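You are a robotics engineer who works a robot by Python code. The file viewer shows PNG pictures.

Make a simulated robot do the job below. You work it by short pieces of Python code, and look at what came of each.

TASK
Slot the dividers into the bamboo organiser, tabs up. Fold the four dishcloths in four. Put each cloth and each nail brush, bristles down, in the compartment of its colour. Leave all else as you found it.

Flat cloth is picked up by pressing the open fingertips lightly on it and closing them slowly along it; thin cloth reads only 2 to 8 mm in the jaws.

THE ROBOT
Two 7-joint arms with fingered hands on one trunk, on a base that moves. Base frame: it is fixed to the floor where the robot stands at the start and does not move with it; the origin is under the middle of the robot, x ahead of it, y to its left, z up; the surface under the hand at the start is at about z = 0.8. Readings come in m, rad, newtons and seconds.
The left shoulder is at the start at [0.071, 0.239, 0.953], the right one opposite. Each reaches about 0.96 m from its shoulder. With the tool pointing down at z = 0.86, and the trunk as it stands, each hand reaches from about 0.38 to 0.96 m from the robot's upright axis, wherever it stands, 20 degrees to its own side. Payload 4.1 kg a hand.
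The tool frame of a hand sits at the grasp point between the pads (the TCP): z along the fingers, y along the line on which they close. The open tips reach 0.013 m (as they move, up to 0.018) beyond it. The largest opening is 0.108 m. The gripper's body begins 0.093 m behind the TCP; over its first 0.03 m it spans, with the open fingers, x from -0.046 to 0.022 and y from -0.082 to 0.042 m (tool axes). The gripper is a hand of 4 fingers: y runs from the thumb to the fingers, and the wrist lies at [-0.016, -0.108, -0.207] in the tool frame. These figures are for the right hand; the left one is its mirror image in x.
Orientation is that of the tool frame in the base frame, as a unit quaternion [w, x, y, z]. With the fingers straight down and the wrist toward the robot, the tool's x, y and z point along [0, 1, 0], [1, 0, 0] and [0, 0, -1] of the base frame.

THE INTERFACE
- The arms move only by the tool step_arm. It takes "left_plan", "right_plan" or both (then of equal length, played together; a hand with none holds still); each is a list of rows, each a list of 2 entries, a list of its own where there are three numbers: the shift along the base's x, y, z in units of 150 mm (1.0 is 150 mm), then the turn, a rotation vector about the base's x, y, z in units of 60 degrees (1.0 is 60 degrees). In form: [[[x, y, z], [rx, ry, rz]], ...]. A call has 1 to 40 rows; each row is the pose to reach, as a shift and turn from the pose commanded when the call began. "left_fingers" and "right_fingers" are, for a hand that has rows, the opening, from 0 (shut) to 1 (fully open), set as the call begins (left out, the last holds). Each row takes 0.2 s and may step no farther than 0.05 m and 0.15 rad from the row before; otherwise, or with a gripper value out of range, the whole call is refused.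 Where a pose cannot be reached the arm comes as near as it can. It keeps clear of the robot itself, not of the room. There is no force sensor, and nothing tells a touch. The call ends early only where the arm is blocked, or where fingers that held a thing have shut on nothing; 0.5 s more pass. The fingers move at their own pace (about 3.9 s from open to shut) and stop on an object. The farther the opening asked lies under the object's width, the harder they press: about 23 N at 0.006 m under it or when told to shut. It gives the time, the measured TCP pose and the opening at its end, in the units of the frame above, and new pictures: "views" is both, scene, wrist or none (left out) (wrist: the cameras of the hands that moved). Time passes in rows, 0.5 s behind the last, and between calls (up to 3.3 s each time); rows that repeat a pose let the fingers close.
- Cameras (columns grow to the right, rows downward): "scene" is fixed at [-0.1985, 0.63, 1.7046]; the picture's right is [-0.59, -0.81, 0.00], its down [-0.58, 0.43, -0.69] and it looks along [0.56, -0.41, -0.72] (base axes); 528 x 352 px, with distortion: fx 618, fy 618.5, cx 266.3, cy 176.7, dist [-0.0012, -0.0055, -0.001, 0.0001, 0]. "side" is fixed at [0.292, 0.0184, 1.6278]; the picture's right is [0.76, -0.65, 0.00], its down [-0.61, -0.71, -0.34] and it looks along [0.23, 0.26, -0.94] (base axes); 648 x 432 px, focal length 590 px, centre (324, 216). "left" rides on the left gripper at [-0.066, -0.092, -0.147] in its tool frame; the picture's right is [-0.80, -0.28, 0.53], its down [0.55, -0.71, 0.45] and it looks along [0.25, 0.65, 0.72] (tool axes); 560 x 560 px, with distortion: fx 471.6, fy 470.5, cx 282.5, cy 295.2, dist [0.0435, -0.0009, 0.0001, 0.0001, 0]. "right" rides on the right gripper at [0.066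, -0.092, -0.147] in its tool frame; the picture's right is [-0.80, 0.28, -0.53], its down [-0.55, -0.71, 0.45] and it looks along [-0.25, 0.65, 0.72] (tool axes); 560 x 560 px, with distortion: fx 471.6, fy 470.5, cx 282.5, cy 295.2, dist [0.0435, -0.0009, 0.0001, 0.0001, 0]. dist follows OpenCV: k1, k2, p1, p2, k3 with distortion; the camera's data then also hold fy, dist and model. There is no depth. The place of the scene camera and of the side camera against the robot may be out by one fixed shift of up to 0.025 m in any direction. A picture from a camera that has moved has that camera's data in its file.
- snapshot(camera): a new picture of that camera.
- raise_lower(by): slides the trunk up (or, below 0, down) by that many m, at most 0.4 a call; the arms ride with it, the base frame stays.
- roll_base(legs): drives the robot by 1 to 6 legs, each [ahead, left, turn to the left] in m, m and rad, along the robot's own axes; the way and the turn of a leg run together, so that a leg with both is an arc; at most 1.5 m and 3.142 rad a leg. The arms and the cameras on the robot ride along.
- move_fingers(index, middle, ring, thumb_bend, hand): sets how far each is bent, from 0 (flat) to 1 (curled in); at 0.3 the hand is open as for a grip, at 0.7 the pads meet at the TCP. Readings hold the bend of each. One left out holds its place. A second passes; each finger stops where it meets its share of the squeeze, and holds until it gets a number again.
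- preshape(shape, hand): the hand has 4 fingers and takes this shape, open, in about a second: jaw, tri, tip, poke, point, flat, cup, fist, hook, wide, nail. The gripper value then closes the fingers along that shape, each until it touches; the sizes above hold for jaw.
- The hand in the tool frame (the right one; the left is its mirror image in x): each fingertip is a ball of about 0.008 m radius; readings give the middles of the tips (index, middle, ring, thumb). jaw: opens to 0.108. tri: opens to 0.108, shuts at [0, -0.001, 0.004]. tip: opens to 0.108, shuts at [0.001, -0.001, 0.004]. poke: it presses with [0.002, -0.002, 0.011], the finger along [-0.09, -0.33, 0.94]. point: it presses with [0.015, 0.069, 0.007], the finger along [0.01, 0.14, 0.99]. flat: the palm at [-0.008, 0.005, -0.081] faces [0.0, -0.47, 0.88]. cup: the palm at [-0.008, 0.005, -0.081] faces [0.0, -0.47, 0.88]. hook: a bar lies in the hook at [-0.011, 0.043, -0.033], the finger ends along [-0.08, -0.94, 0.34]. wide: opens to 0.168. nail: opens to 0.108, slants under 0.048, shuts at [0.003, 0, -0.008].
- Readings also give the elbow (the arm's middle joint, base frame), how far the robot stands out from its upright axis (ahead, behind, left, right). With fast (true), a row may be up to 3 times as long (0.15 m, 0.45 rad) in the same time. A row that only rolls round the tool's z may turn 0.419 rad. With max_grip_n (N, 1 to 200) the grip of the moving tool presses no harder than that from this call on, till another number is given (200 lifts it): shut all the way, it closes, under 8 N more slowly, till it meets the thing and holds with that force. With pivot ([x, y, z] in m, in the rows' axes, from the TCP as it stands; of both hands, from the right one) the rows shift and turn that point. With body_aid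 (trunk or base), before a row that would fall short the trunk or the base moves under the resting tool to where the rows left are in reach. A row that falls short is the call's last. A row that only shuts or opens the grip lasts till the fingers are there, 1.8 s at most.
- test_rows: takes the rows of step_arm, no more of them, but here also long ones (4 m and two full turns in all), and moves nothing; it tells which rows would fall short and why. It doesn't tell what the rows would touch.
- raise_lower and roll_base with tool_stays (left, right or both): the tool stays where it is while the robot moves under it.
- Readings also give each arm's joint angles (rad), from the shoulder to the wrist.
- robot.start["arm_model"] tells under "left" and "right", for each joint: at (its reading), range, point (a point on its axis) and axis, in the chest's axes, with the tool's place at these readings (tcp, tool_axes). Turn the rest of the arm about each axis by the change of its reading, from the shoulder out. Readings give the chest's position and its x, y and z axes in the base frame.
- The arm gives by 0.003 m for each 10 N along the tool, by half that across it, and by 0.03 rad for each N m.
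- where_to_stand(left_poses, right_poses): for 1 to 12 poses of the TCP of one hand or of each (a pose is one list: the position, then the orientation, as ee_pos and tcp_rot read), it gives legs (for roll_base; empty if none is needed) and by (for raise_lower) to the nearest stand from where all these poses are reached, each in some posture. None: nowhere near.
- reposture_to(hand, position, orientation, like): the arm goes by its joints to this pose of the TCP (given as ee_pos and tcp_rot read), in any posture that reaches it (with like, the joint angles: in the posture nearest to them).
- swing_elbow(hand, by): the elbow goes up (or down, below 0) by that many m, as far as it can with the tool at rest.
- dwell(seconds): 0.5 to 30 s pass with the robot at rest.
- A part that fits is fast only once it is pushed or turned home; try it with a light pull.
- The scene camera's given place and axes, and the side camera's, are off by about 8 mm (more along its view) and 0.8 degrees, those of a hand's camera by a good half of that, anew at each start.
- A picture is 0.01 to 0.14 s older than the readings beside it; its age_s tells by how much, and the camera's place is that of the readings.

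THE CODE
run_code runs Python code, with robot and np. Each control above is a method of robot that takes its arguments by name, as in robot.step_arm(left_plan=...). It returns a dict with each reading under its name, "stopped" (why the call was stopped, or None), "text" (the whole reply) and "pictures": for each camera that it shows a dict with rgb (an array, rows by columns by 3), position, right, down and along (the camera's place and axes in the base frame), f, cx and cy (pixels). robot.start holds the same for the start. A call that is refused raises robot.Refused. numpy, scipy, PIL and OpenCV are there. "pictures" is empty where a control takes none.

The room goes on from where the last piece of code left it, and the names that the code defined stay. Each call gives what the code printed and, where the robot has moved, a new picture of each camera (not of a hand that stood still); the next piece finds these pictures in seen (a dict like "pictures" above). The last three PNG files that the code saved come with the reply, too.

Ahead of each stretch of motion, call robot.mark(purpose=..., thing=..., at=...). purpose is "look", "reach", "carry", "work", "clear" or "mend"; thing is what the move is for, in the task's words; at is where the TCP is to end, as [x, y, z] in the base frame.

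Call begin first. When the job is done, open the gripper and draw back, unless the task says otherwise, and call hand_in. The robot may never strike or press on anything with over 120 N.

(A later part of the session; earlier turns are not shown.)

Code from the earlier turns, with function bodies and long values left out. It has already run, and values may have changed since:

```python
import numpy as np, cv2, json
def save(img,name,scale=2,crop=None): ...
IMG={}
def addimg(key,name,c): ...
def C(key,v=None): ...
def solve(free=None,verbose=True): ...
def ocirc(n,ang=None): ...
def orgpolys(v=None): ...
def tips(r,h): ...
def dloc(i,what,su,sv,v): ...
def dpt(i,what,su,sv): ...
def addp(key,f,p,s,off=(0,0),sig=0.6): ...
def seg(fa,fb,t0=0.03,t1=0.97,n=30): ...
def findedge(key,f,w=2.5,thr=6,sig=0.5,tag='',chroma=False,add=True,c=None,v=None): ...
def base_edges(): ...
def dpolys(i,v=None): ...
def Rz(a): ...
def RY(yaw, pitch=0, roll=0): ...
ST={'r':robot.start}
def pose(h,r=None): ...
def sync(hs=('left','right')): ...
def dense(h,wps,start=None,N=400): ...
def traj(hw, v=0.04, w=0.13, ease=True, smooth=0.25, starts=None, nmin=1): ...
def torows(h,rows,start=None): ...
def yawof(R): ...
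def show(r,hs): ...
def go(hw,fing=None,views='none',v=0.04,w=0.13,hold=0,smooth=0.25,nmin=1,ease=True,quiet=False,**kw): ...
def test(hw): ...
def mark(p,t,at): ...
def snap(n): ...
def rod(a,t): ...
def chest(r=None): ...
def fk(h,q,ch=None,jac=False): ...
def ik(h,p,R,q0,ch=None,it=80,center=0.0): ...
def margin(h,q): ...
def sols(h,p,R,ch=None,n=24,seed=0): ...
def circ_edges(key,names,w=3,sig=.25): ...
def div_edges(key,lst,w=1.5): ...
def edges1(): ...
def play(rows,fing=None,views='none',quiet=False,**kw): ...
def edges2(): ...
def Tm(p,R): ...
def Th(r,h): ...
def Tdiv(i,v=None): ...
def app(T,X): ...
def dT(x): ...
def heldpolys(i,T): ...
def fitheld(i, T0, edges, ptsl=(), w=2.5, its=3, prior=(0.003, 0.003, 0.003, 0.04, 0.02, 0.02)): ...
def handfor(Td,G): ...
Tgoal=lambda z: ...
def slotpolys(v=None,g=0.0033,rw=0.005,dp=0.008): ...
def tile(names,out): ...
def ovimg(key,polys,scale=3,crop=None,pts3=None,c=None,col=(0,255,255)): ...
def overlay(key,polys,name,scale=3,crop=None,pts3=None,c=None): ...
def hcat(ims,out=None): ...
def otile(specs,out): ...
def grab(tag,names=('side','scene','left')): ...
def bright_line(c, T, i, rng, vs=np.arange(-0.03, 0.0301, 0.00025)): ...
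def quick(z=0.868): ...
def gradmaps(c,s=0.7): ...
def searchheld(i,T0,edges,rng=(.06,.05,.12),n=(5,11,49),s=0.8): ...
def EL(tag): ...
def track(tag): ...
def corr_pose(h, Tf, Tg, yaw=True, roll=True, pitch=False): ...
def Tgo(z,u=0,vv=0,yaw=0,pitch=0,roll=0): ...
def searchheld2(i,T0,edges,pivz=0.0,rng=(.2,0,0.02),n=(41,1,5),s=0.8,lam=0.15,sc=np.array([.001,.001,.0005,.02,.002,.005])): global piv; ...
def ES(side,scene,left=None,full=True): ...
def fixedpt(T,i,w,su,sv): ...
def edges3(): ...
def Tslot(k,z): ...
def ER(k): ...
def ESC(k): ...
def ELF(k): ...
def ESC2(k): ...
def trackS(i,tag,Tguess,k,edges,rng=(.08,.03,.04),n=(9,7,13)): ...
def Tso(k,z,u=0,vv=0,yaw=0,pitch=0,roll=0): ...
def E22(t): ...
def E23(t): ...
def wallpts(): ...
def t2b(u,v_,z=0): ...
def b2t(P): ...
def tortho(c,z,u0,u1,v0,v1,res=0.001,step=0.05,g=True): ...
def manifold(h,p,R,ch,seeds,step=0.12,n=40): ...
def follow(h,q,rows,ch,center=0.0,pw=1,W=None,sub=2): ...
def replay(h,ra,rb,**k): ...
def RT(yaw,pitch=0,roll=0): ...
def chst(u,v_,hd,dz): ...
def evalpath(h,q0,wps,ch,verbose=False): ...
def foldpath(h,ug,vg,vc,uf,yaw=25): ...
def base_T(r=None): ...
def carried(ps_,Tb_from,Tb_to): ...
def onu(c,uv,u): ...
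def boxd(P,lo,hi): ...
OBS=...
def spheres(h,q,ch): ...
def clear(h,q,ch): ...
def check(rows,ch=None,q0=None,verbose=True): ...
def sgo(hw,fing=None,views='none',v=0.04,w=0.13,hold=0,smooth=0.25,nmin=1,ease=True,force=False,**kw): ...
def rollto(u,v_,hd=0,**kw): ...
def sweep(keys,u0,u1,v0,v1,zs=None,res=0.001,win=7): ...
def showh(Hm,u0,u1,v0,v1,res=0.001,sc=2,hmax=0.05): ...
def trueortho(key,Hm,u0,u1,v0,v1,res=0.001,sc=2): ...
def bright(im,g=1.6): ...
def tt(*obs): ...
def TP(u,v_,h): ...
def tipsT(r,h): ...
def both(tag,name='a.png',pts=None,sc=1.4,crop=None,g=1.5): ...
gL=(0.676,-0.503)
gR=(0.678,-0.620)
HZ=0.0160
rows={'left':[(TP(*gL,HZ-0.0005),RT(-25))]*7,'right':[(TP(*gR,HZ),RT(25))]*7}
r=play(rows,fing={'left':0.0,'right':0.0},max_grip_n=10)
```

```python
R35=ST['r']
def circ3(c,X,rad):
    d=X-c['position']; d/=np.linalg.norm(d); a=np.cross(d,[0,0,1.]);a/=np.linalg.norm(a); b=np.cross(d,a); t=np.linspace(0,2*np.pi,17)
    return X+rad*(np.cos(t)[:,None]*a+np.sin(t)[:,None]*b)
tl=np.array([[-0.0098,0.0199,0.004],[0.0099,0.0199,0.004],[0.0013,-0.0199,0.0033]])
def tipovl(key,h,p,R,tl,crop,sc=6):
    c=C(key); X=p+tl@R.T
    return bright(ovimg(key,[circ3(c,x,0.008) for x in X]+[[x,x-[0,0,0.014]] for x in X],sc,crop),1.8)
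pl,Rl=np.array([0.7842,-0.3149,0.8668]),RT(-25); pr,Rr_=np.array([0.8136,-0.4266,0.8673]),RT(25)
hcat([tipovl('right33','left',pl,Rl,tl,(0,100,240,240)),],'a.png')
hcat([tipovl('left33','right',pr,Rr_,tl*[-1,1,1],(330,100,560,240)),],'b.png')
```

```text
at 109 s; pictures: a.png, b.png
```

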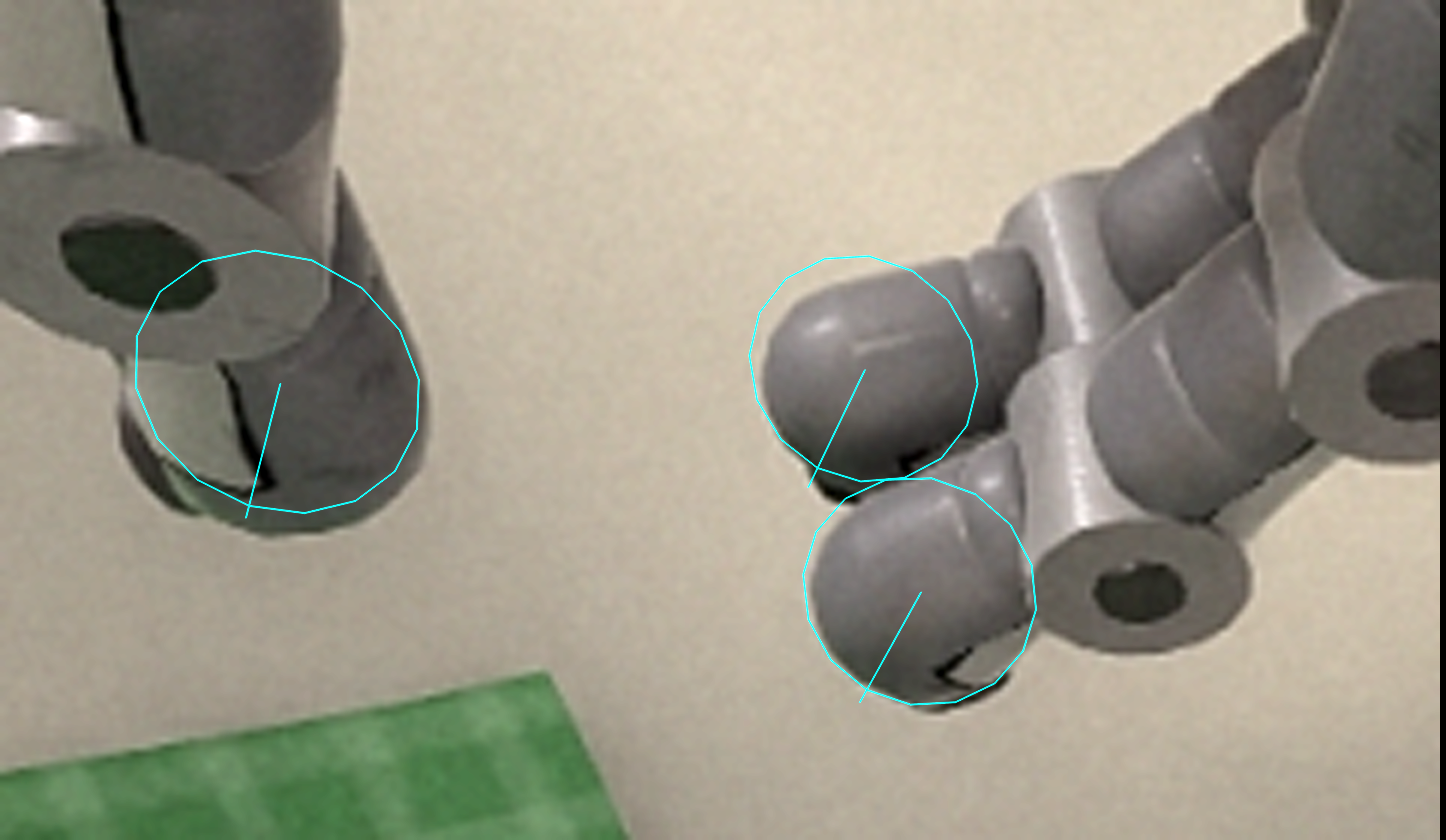

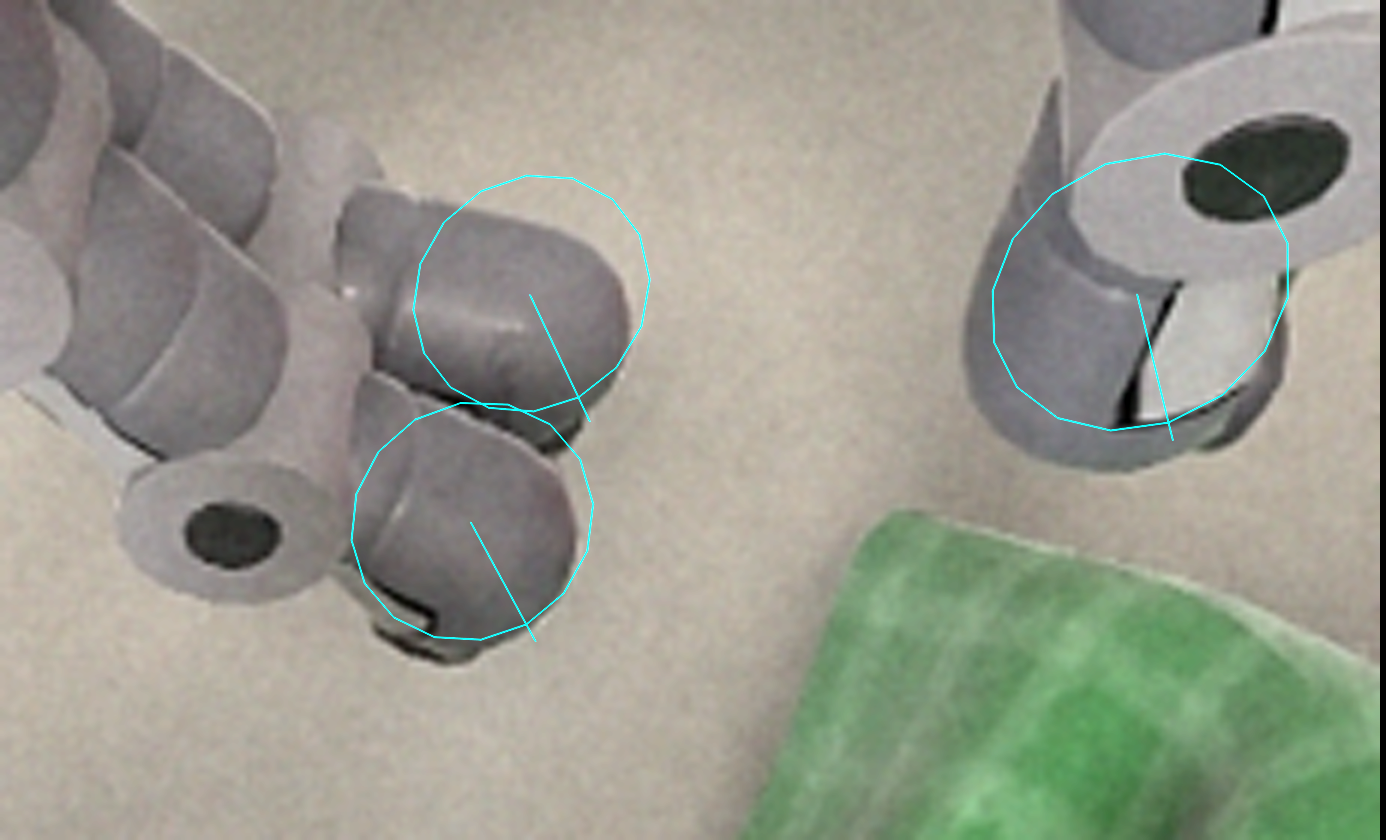

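```python
mark('mend','green dishcloth',TP(0.672,-0.503,0.014))
r=sgo({'left':[(TP(0.676,-0.500,0.045),RT(-25),.012)]},fing={'left':0.28},nmin=5)
grab('36',('left','right')); 
land=tips(r,'left')[[0,1,3]]; land[:,2]=0.80; print(b2t(land))
both('36',pts=land,g=1.4)
hcat([bright(tortho(C('left36'),0.799,0.6,0.75,-0.6,-0.44,0.00025,0.02)),bright(tortho(C('right36'),0.799,0.6,0.75,-0.6,-0.44,0.00025,0.02))],'b.png')
```

```text
left err 0.0 jm 0.34 {'table': 0.065} qend [ 1.35 -0.02 -1.67  1.04  0.77 -0.85  1.31] elb [ 0.44 -0.15  1.15]
arm-arm 0.019 OK
left pos [ 0.7805 -0.3133  0.8416] err mm [ 0.1 -0.4 -0.4] rot err [-0.001  0.002 -0.001] w 0.0293 bend [0.59, 0.59, 0.95, 0.59] q [1.351, -0.014, -1.658, 1.052, 0.764, -0.859, 1.314] elbow [0.458, -0.028, 1.149]
t 110.7 stopped None
[[ 0.6926 -0.5193  0.8   ]
 [ 0.7008 -0.5012  0.8   ]
 [ 0.656  -0.4889  0.8   ]]
at 111 s; pictures: scene, left, side, a.png, b.png
```

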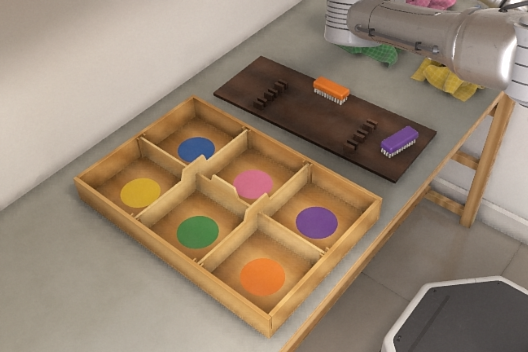

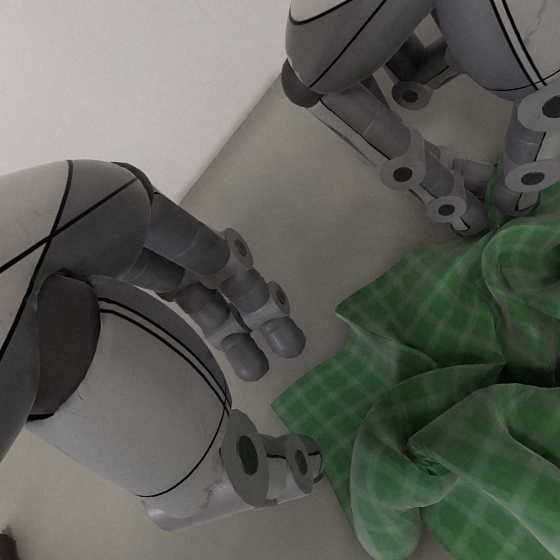

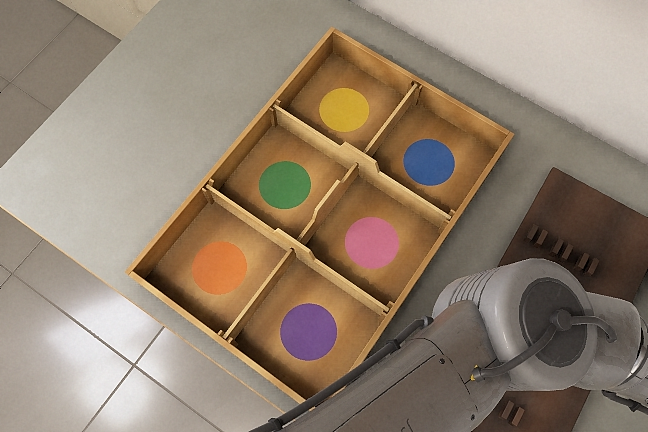

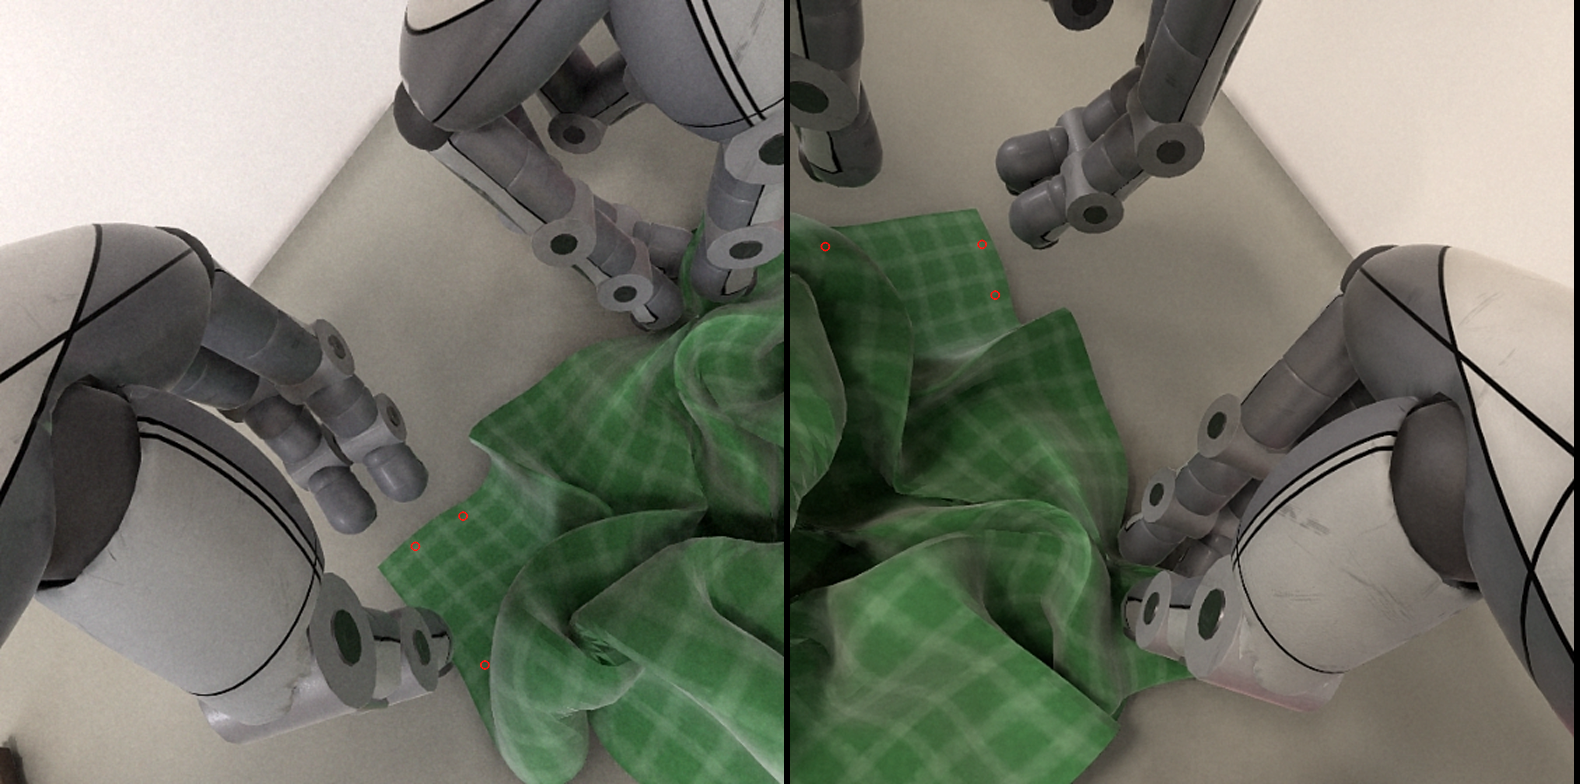

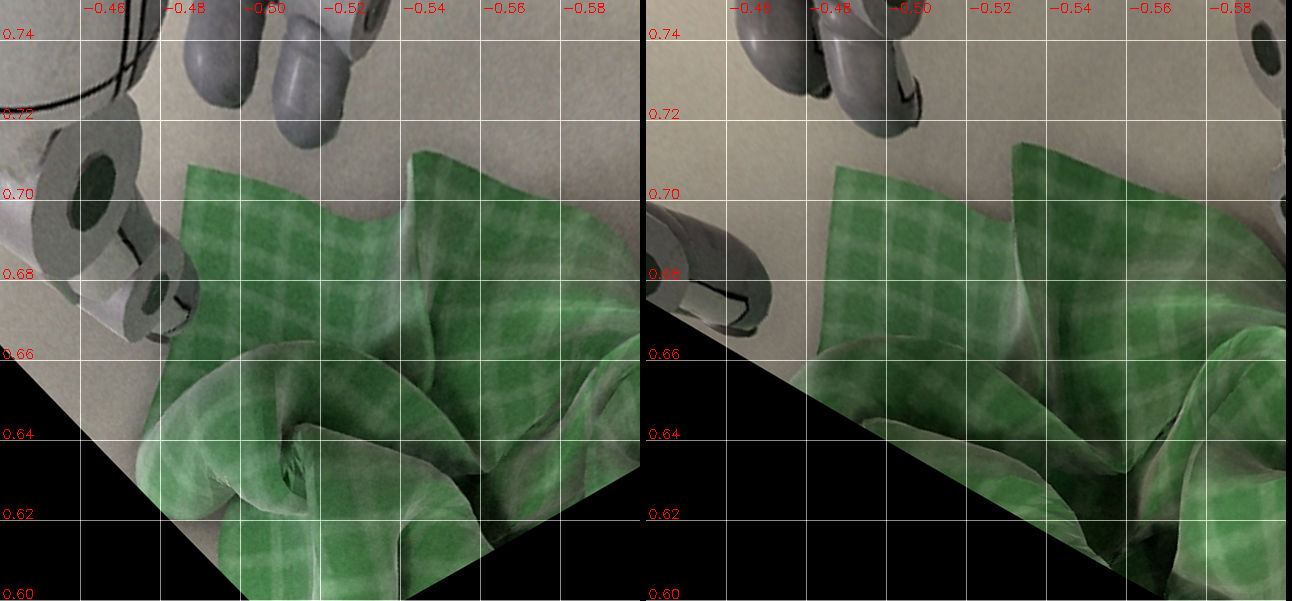

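```python
ZT=0.799
gL=(0.671,-0.504)
r=sgo({'left':[(TP(*gL,0.028),RT(-25),.012),(TP(*gL,0.0135),RT(-25),.006)]},smooth=0.1)
rows={'left':[(TP(*gL,h),RT(-25)) for h in np.linspace(0.0135,0.012,7)]}
r=play(rows,fing={'left':0.0},max_grip_n=12)
print(r['left_fingertips'])
grab('37',('left','right')); 
hcat([bright(ovimg('right37',[],4,(20,100,220,300)),1.8),bright(ovimg('left37',[],3.5,(190,290,390,520)),1.8)],'a.png')
```

```text
left err 0.0 jm 0.34 {'table': 0.063} qend [ 1.3  -0.06 -1.68  0.96  0.74 -0.81  1.31] elb [ 0.43 -0.16  1.13]
arm-arm 0.018 OK
left pos [ 0.7766 -0.318   0.8138] err mm [-0.   0.   1.3] rot err [-0.001  0.002 -0.001] w 0.0308 bend [0.59, 0.59, 0.95, 0.59] q [1.304, -0.058, -1.677, 0.977, 0.735, -0.824, 1.311] elbow [0.45, -0.041, 1.13]
t 112.4 stopped None
NOTE ['stopped in row 6 (left hand): the held thing left the tool; the commanded pose is now the measured one']
left pos [ 0.7785 -0.318   0.814 ] err mm [1.9 0.  3. ] rot err [-0.002 -0.001  0.001] w 0.0 bend [0.66, 0.72, 0.96, 0.7] q [1.304, -0.059, -1.674, 0.972, 0.731, -0.824, 1.312] elbow [0.45, -0.042, 1.129]
t 116.1 stopped stopped in row 6 (left hand): the held thing left the tool; the commanded pose is now the measured one
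[[-0.0104, 0.0045, 0.005], [0.0091, -0.0018, 0.0049], [0.0268, -0.0071, -0.0605], [-0.0023, -0.002, 0.0036]]
at 116 s; pictures: scene, left, side, a.png
```

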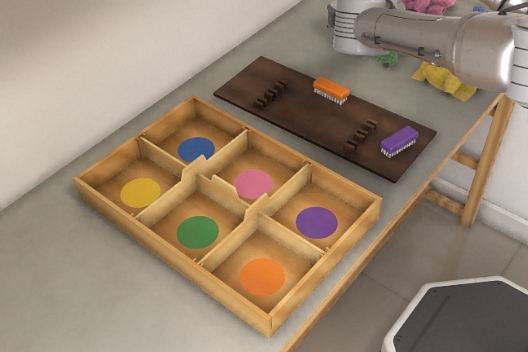

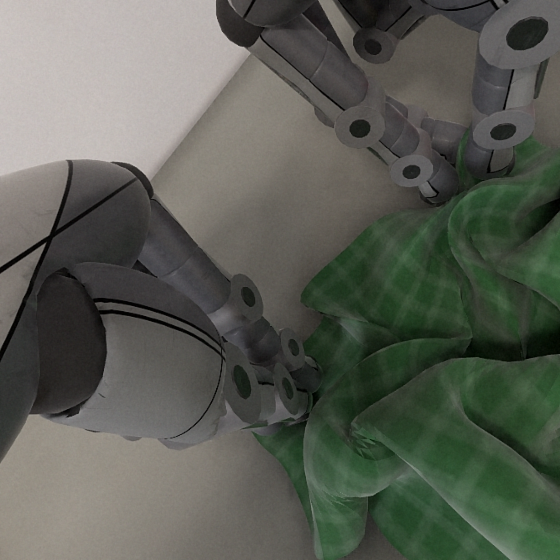

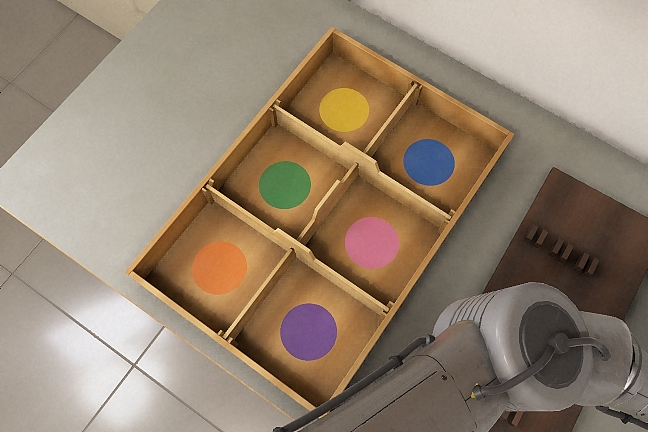

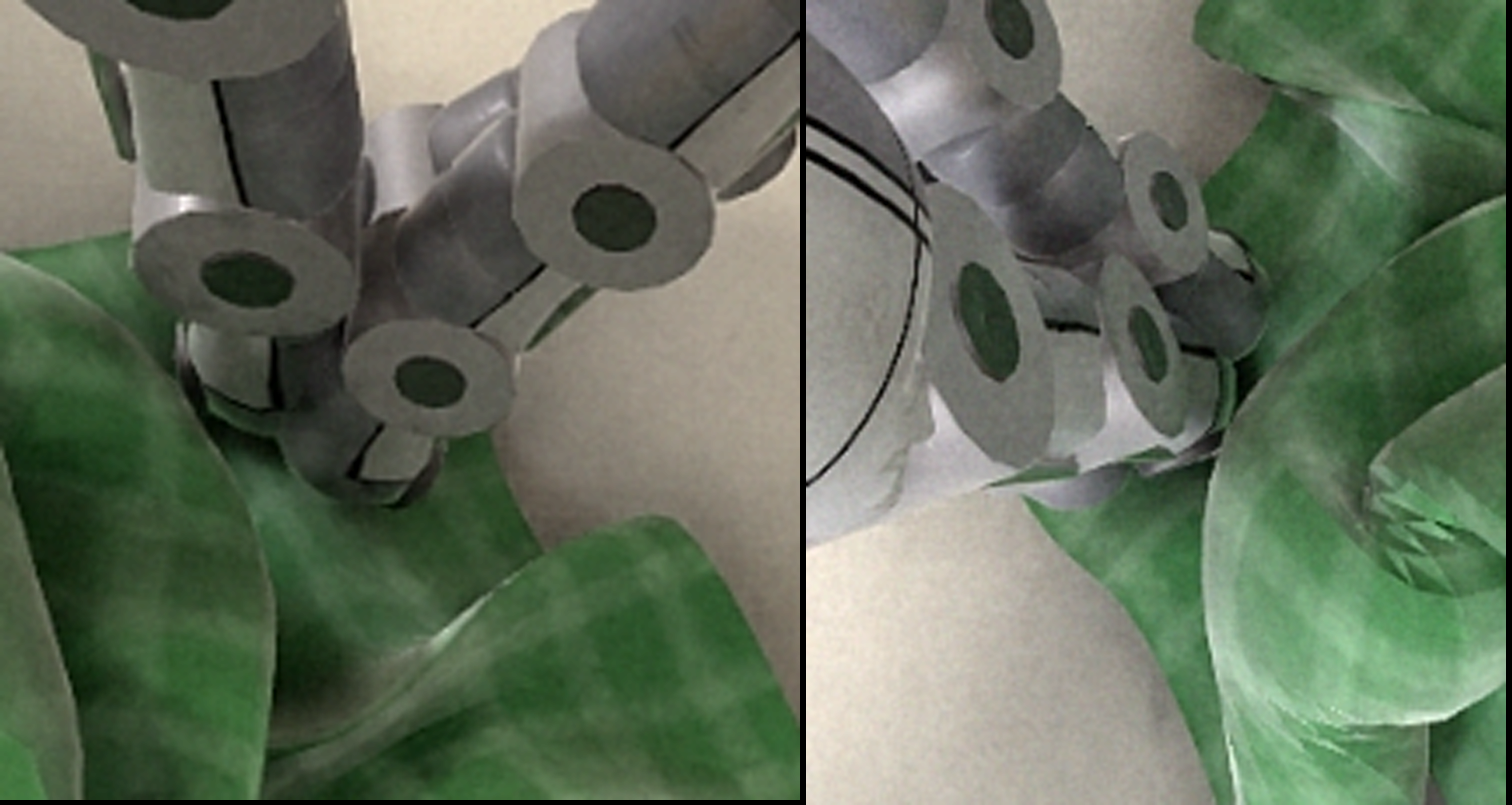

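```python
mark('work','green dishcloth',TP(0.68,-0.62,0.12))
r=sgo({'left':[(TP(0.668,-0.50,0.05),RT(-25),.015),(TP(0.64,-0.45,0.10),RT(-30))],'right':[(TP(*gR,0.017),RT(25)),(TP(*gR,0.017),RT(25))]},fing={'left':0.3},smooth=0.1)
r=sgo({'right':[(TP(gR[0],gR[1],0.04),RT(25),.008),(TP(gR[0],gR[1],0.12),RT(20),.015)]},smooth=0.1); print(r['right_fingertips'])
grab('38',('left','right','scene')); both('38',g=1.4)
```

```text
left err 0.0 jm 0.35 {'table': 0.069} qend [ 1.38  0.24 -1.61  1.49  0.72 -0.97  1.34] elb [ 0.47 -0.06  1.18]
right err 0.0 jm 0.78 {'table': 0.063} qend [ 0.38  0.55 -0.16  1.58  0.72 -1.22 -0.17] elb [ 0.25 -0.69  0.96]
arm-arm 0.019 OK
left pos [ 0.7324 -0.2734  0.899 ] err mm [-0.6  0.2 -0. ] rot err [-0.    -0.003 -0.003] w 0.0296 bend [0.58, 0.58, 0.95, 0.59] q [1.381, 0.237, -1.606, 1.497, 0.705, -0.984, 1.351] elbow [0.463, 0.062, 1.184]
right pos [ 0.8128 -0.4274  0.818 ] err mm [0.1 1.1 2. ] rot err [-0.     0.004 -0.001] w 0.0 bend [0.71, 0.72, 1.0, 0.65] q [0.38, 0.552, -0.152, 1.597, 0.723, -1.232, -0.168] elbow [0.413, -0.6, 0.963]
t 117.9 stopped None
right err 0.0 jm 0.57 {'table': 0.069} qend [ 0.45  0.6  -0.11  1.76  0.71 -1.44  0.02] elb [ 0.27 -0.7   0.98]
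arm-arm 0.081 OK
right pos [ 0.8122 -0.4266  0.9212] err mm [-0.5  1.9  2.2] rot err [-0.002  0.005  0.001] w 0.0 bend [0.71, 0.72, 1.0, 0.65] q [0.452, 0.609, -0.106, 1.775, 0.716, -1.447, 0.03] elbow [0.438, -0.609, 0.987]
t 120.4 stopped None
[[0.0103, 0.001, 0.0034], [-0.0102, -0.001, 0.0041], [-0.0268, -0.0053, -0.0712], [0.0006, -0.0153, 0.0025]]
at 121 s; pictures: scene, right, left, side, a.png
```

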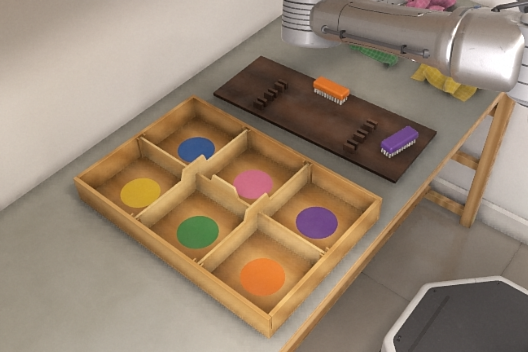

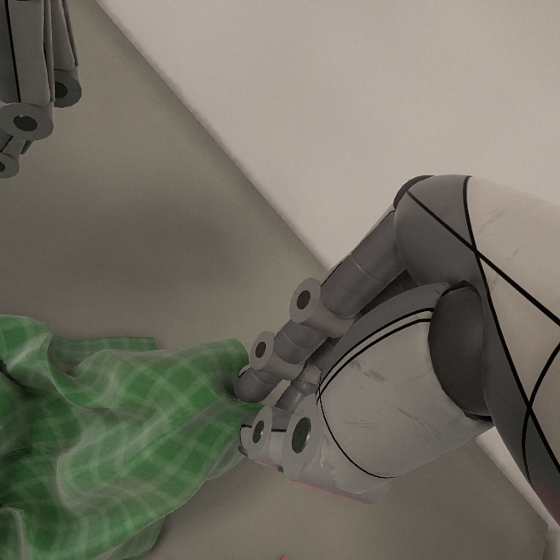

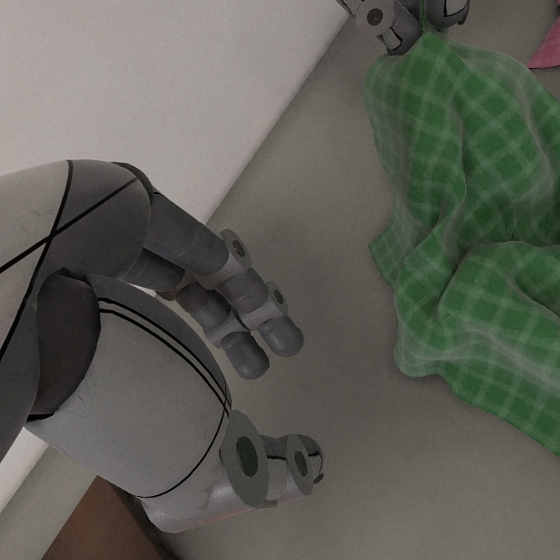

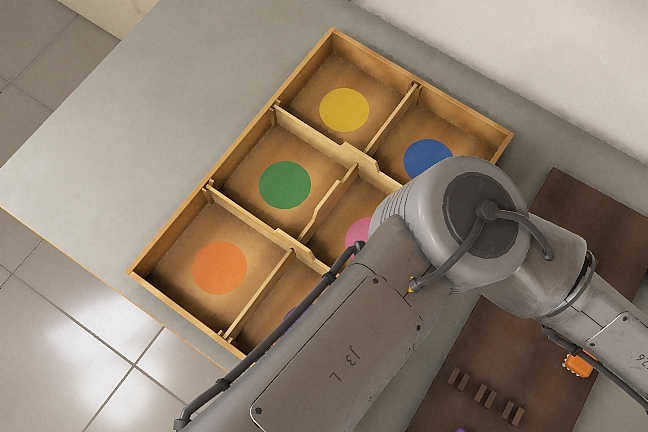

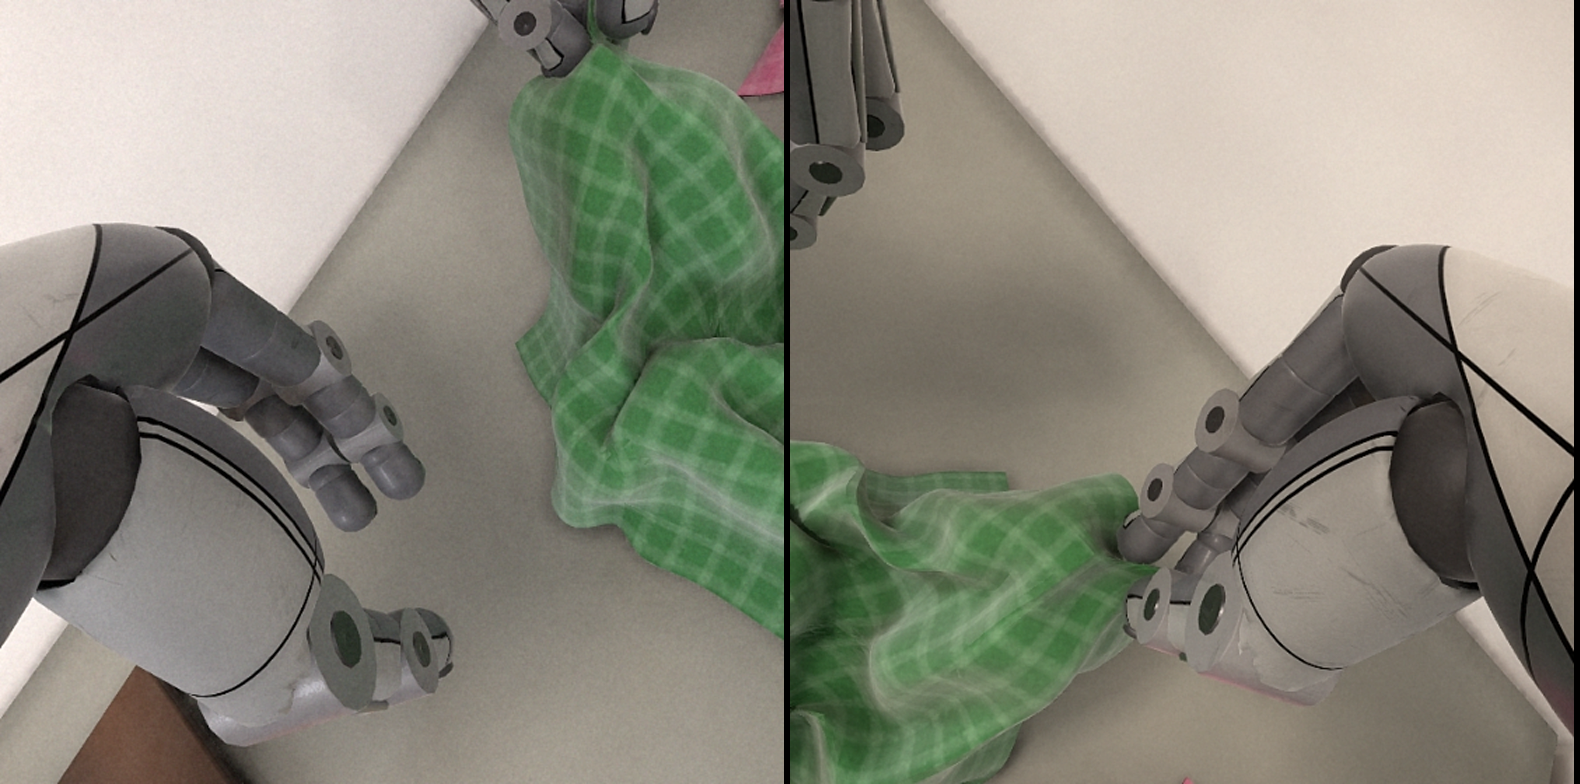

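```python
grab('40',('left','right','scene','side'))
print(ST['r']['text'][:3000])
```

```text
t: 120.4
left_ee_pos: [0.7326, -0.2731, 0.8988]
left_tcp_rot: [0.001, 0.795, 0.606, 0.001]
left_width: 0.0296
left_shape: tri
left_bend: [0.58, 0.58, 0.95, 0.59]
left_fingertips: [[-0.0086, 0.0242, 0.0045], [0.0092, 0.0242, 0.0042], [0.0271, -0.0063, -0.0603], [0.0012, -0.0242, 0.003]]
left_joint angles: [1.381, 0.237, -1.606, 1.497, 0.705, -0.984, 1.351]
left_elbow: [0.463, 0.062, 1.184]
right_ee_pos: [0.8122, -0.4266, 0.9212]
right_tcp_rot: [-0.002, 0.464, 0.886, -0.002]
right_width: 0.0
right_shape: tri
right_bend: [0.71, 0.72, 1.0, 0.65]
right_fingertips: [[0.0103, 0.001, 0.0034], [-0.0102, -0.001, 0.0041], [-0.0268, -0.0053, -0.0712], [0.0006, -0.0153, 0.0025]]
right_joint angles: [0.452, 0.609, -0.106, 1.775, 0.716, -1.447, 0.03]
right_elbow: [0.438, -0.609, 0.987]
right joints allow a turn about the tool's z of: [1.396, -3.142]
trunk travel left (down, up): [-0.76, 0.18]
robot x, y, heading: [0.0667, -0.2549, 0.257]
stands out: [0.73, 0.29, 0.3, 0.52]
chest position: [0.0725, -0.2536, 1.2528]
chest axes: [[0.9663, 0.2575, -0.0045], [-0.2575, 0.9663, 0.0017], [0.0048, -0.0005, 1.0]]
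at 121 s; pictures: none, as the robot has not moved
```

```python
both('40','a.png',sc=1.5)
hcat([bright(ovimg('scene40',[],1.6),1.2),bright(ovimg('side40',[],1.4),1.2)],'b.png')
```

```text
at 121 s; pictures: a.png, b.png
```

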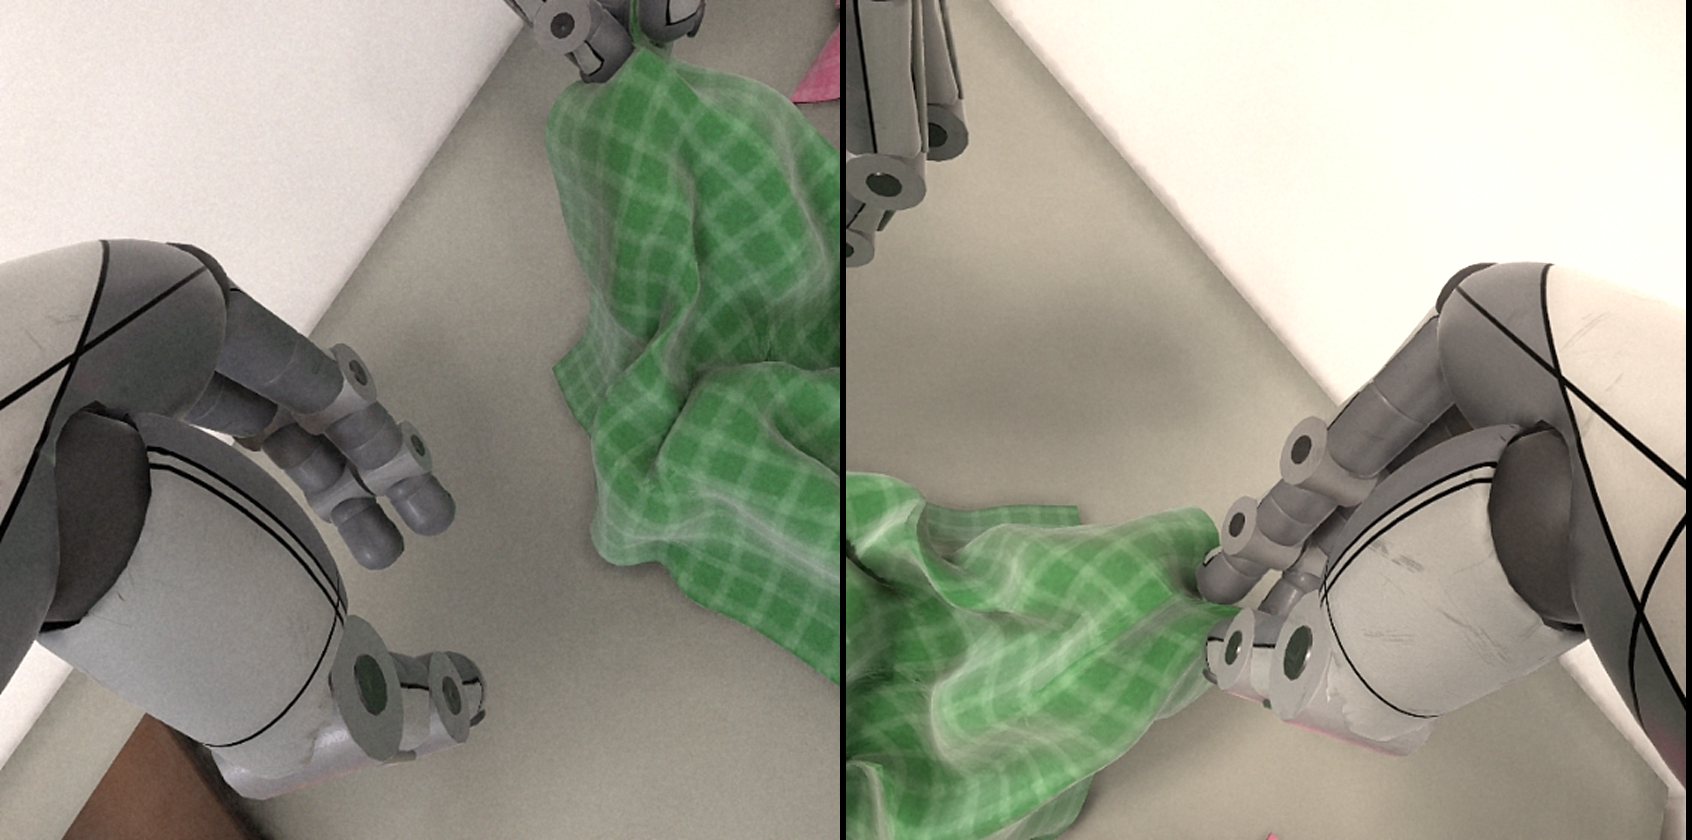

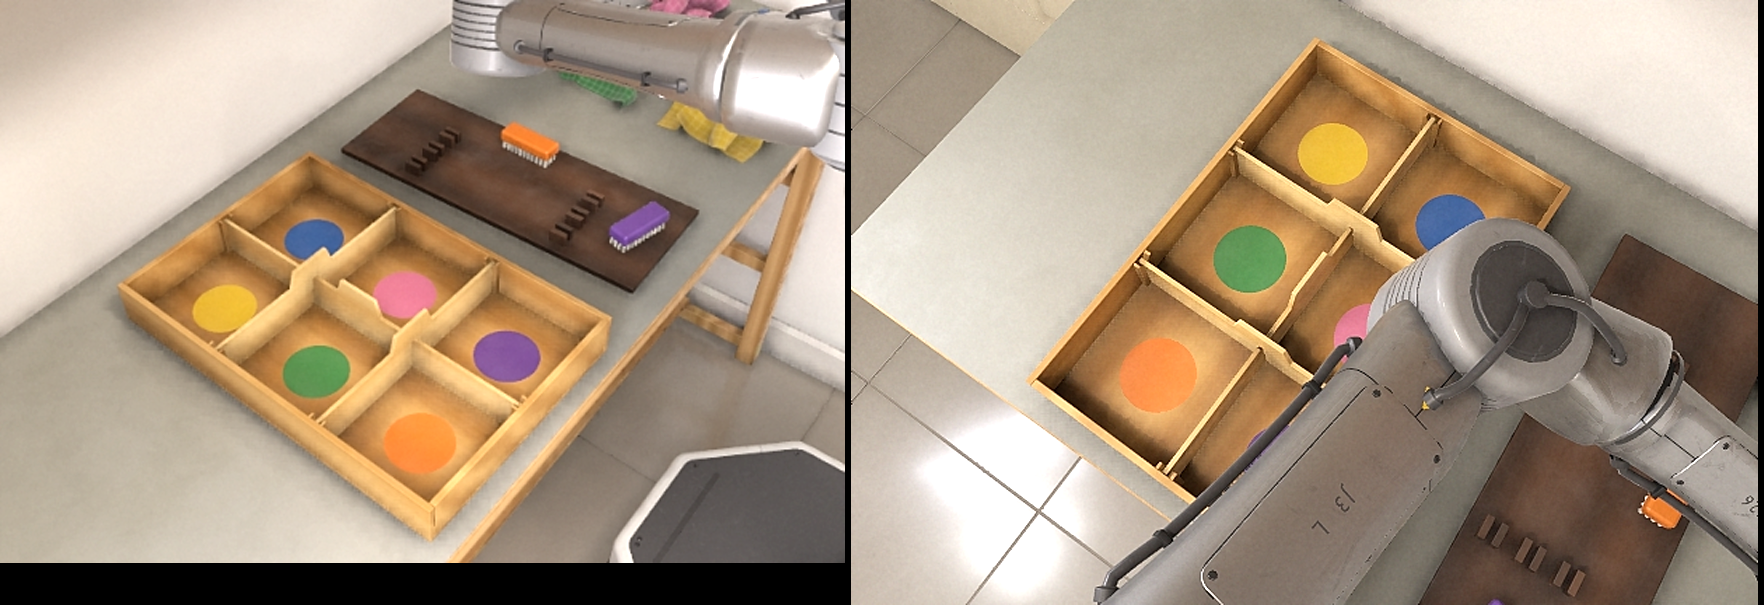

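```python
a=bright(ovimg('left40',[],3,(300,0,560,480)),1.5); b=bright(ovimg('right40',[],3,(0,200,340,560)),1.3)
save(a,'a.png') if False else None
hcat([a,b],'a.png')
tt(('left40',(369,246)),('right40',(155,338)))
print(OBS)
```

```text
[ 0.7235 -0.5574 -0.0043] [array([-0.1, -0. ]), array([-0.1,  0.1])]
{'side': ([-5, -5, 0], [5, -0.885, 3]), 'back': ([0.89, -5, 0], [5, 5, 3]), 'shelf': ([0.52, -5, 1.378], [5, 5, 2]), 'table': ([0.272, -0.89, 0.72], [0.9, 0.572, 0.8]), 'org': ([0.29, -0.065, 0.8], [0.795, 0.277, 0.88]), 'rack': ([0.32, -0.345, 0.8], [0.815, -0.14, 0.85])}
at 121 s; pictures: a.png
```

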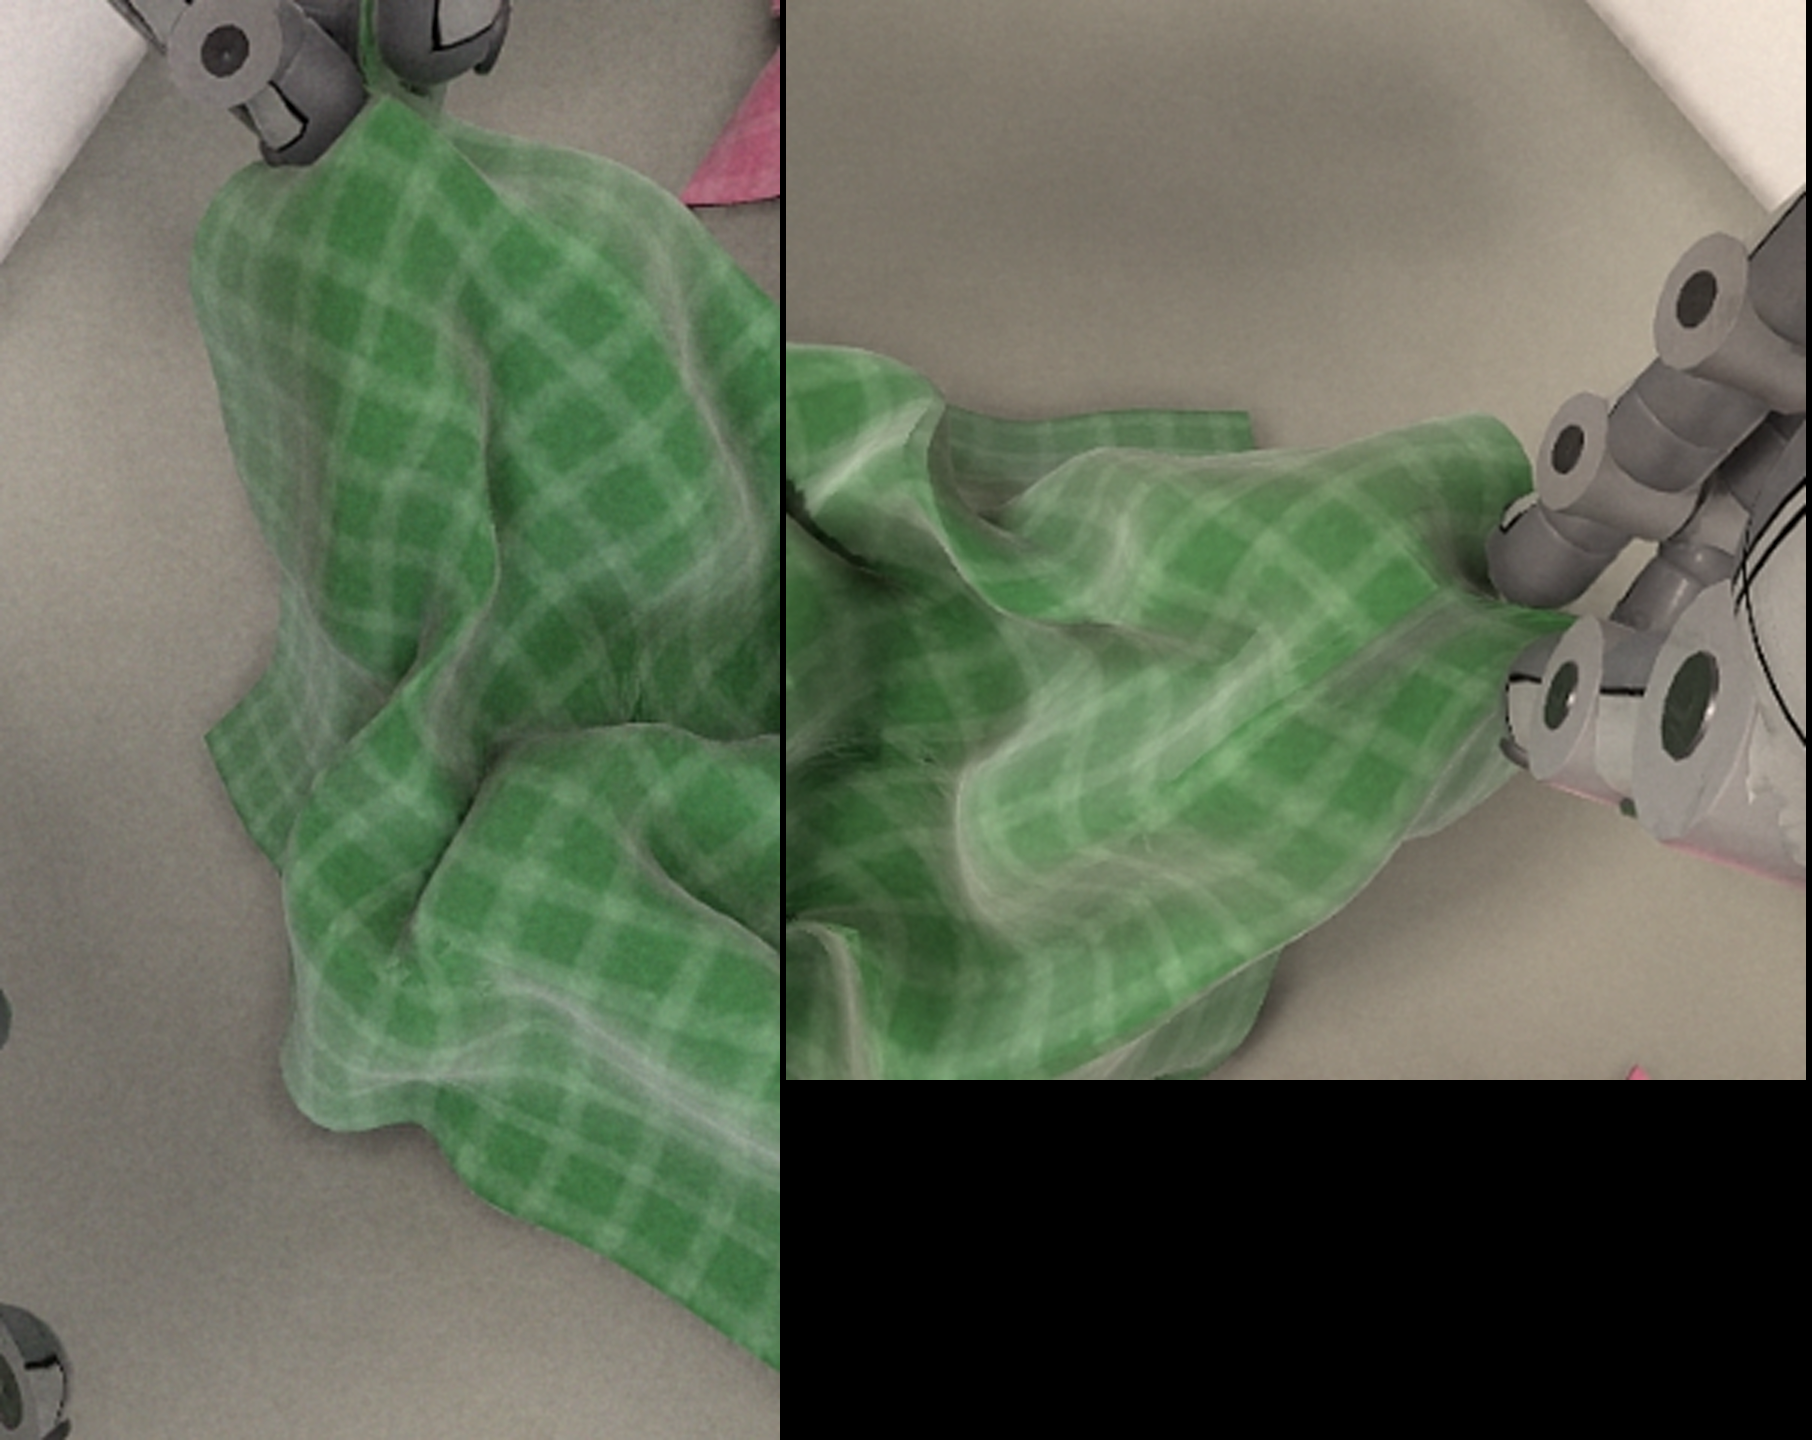

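```python
ims=[bright(tortho(C(k),ZT,0.45,0.89,-0.80,-0.36,res=0.0005),1.4) for k in('left40','right40')]
hcat(ims,'a.png')
print([k for k in IMG.keys()][-30:])
```

```text
['side25', 'scene25', 'right25', 'left25', 'side26', 'scene26', 'right26', 'left26', 'left30', 'left31', 'right31', 'left32', 'right32', 'left33', 'right33', 'left34', 'right34', 'left35', 'right35', 'left36', 'right36', 'left37', 'right37', 'left38', 'right38', 'scene38', 'left40', 'right40', 'scene40', 'side40']
at 121 s; pictures: a.png
```

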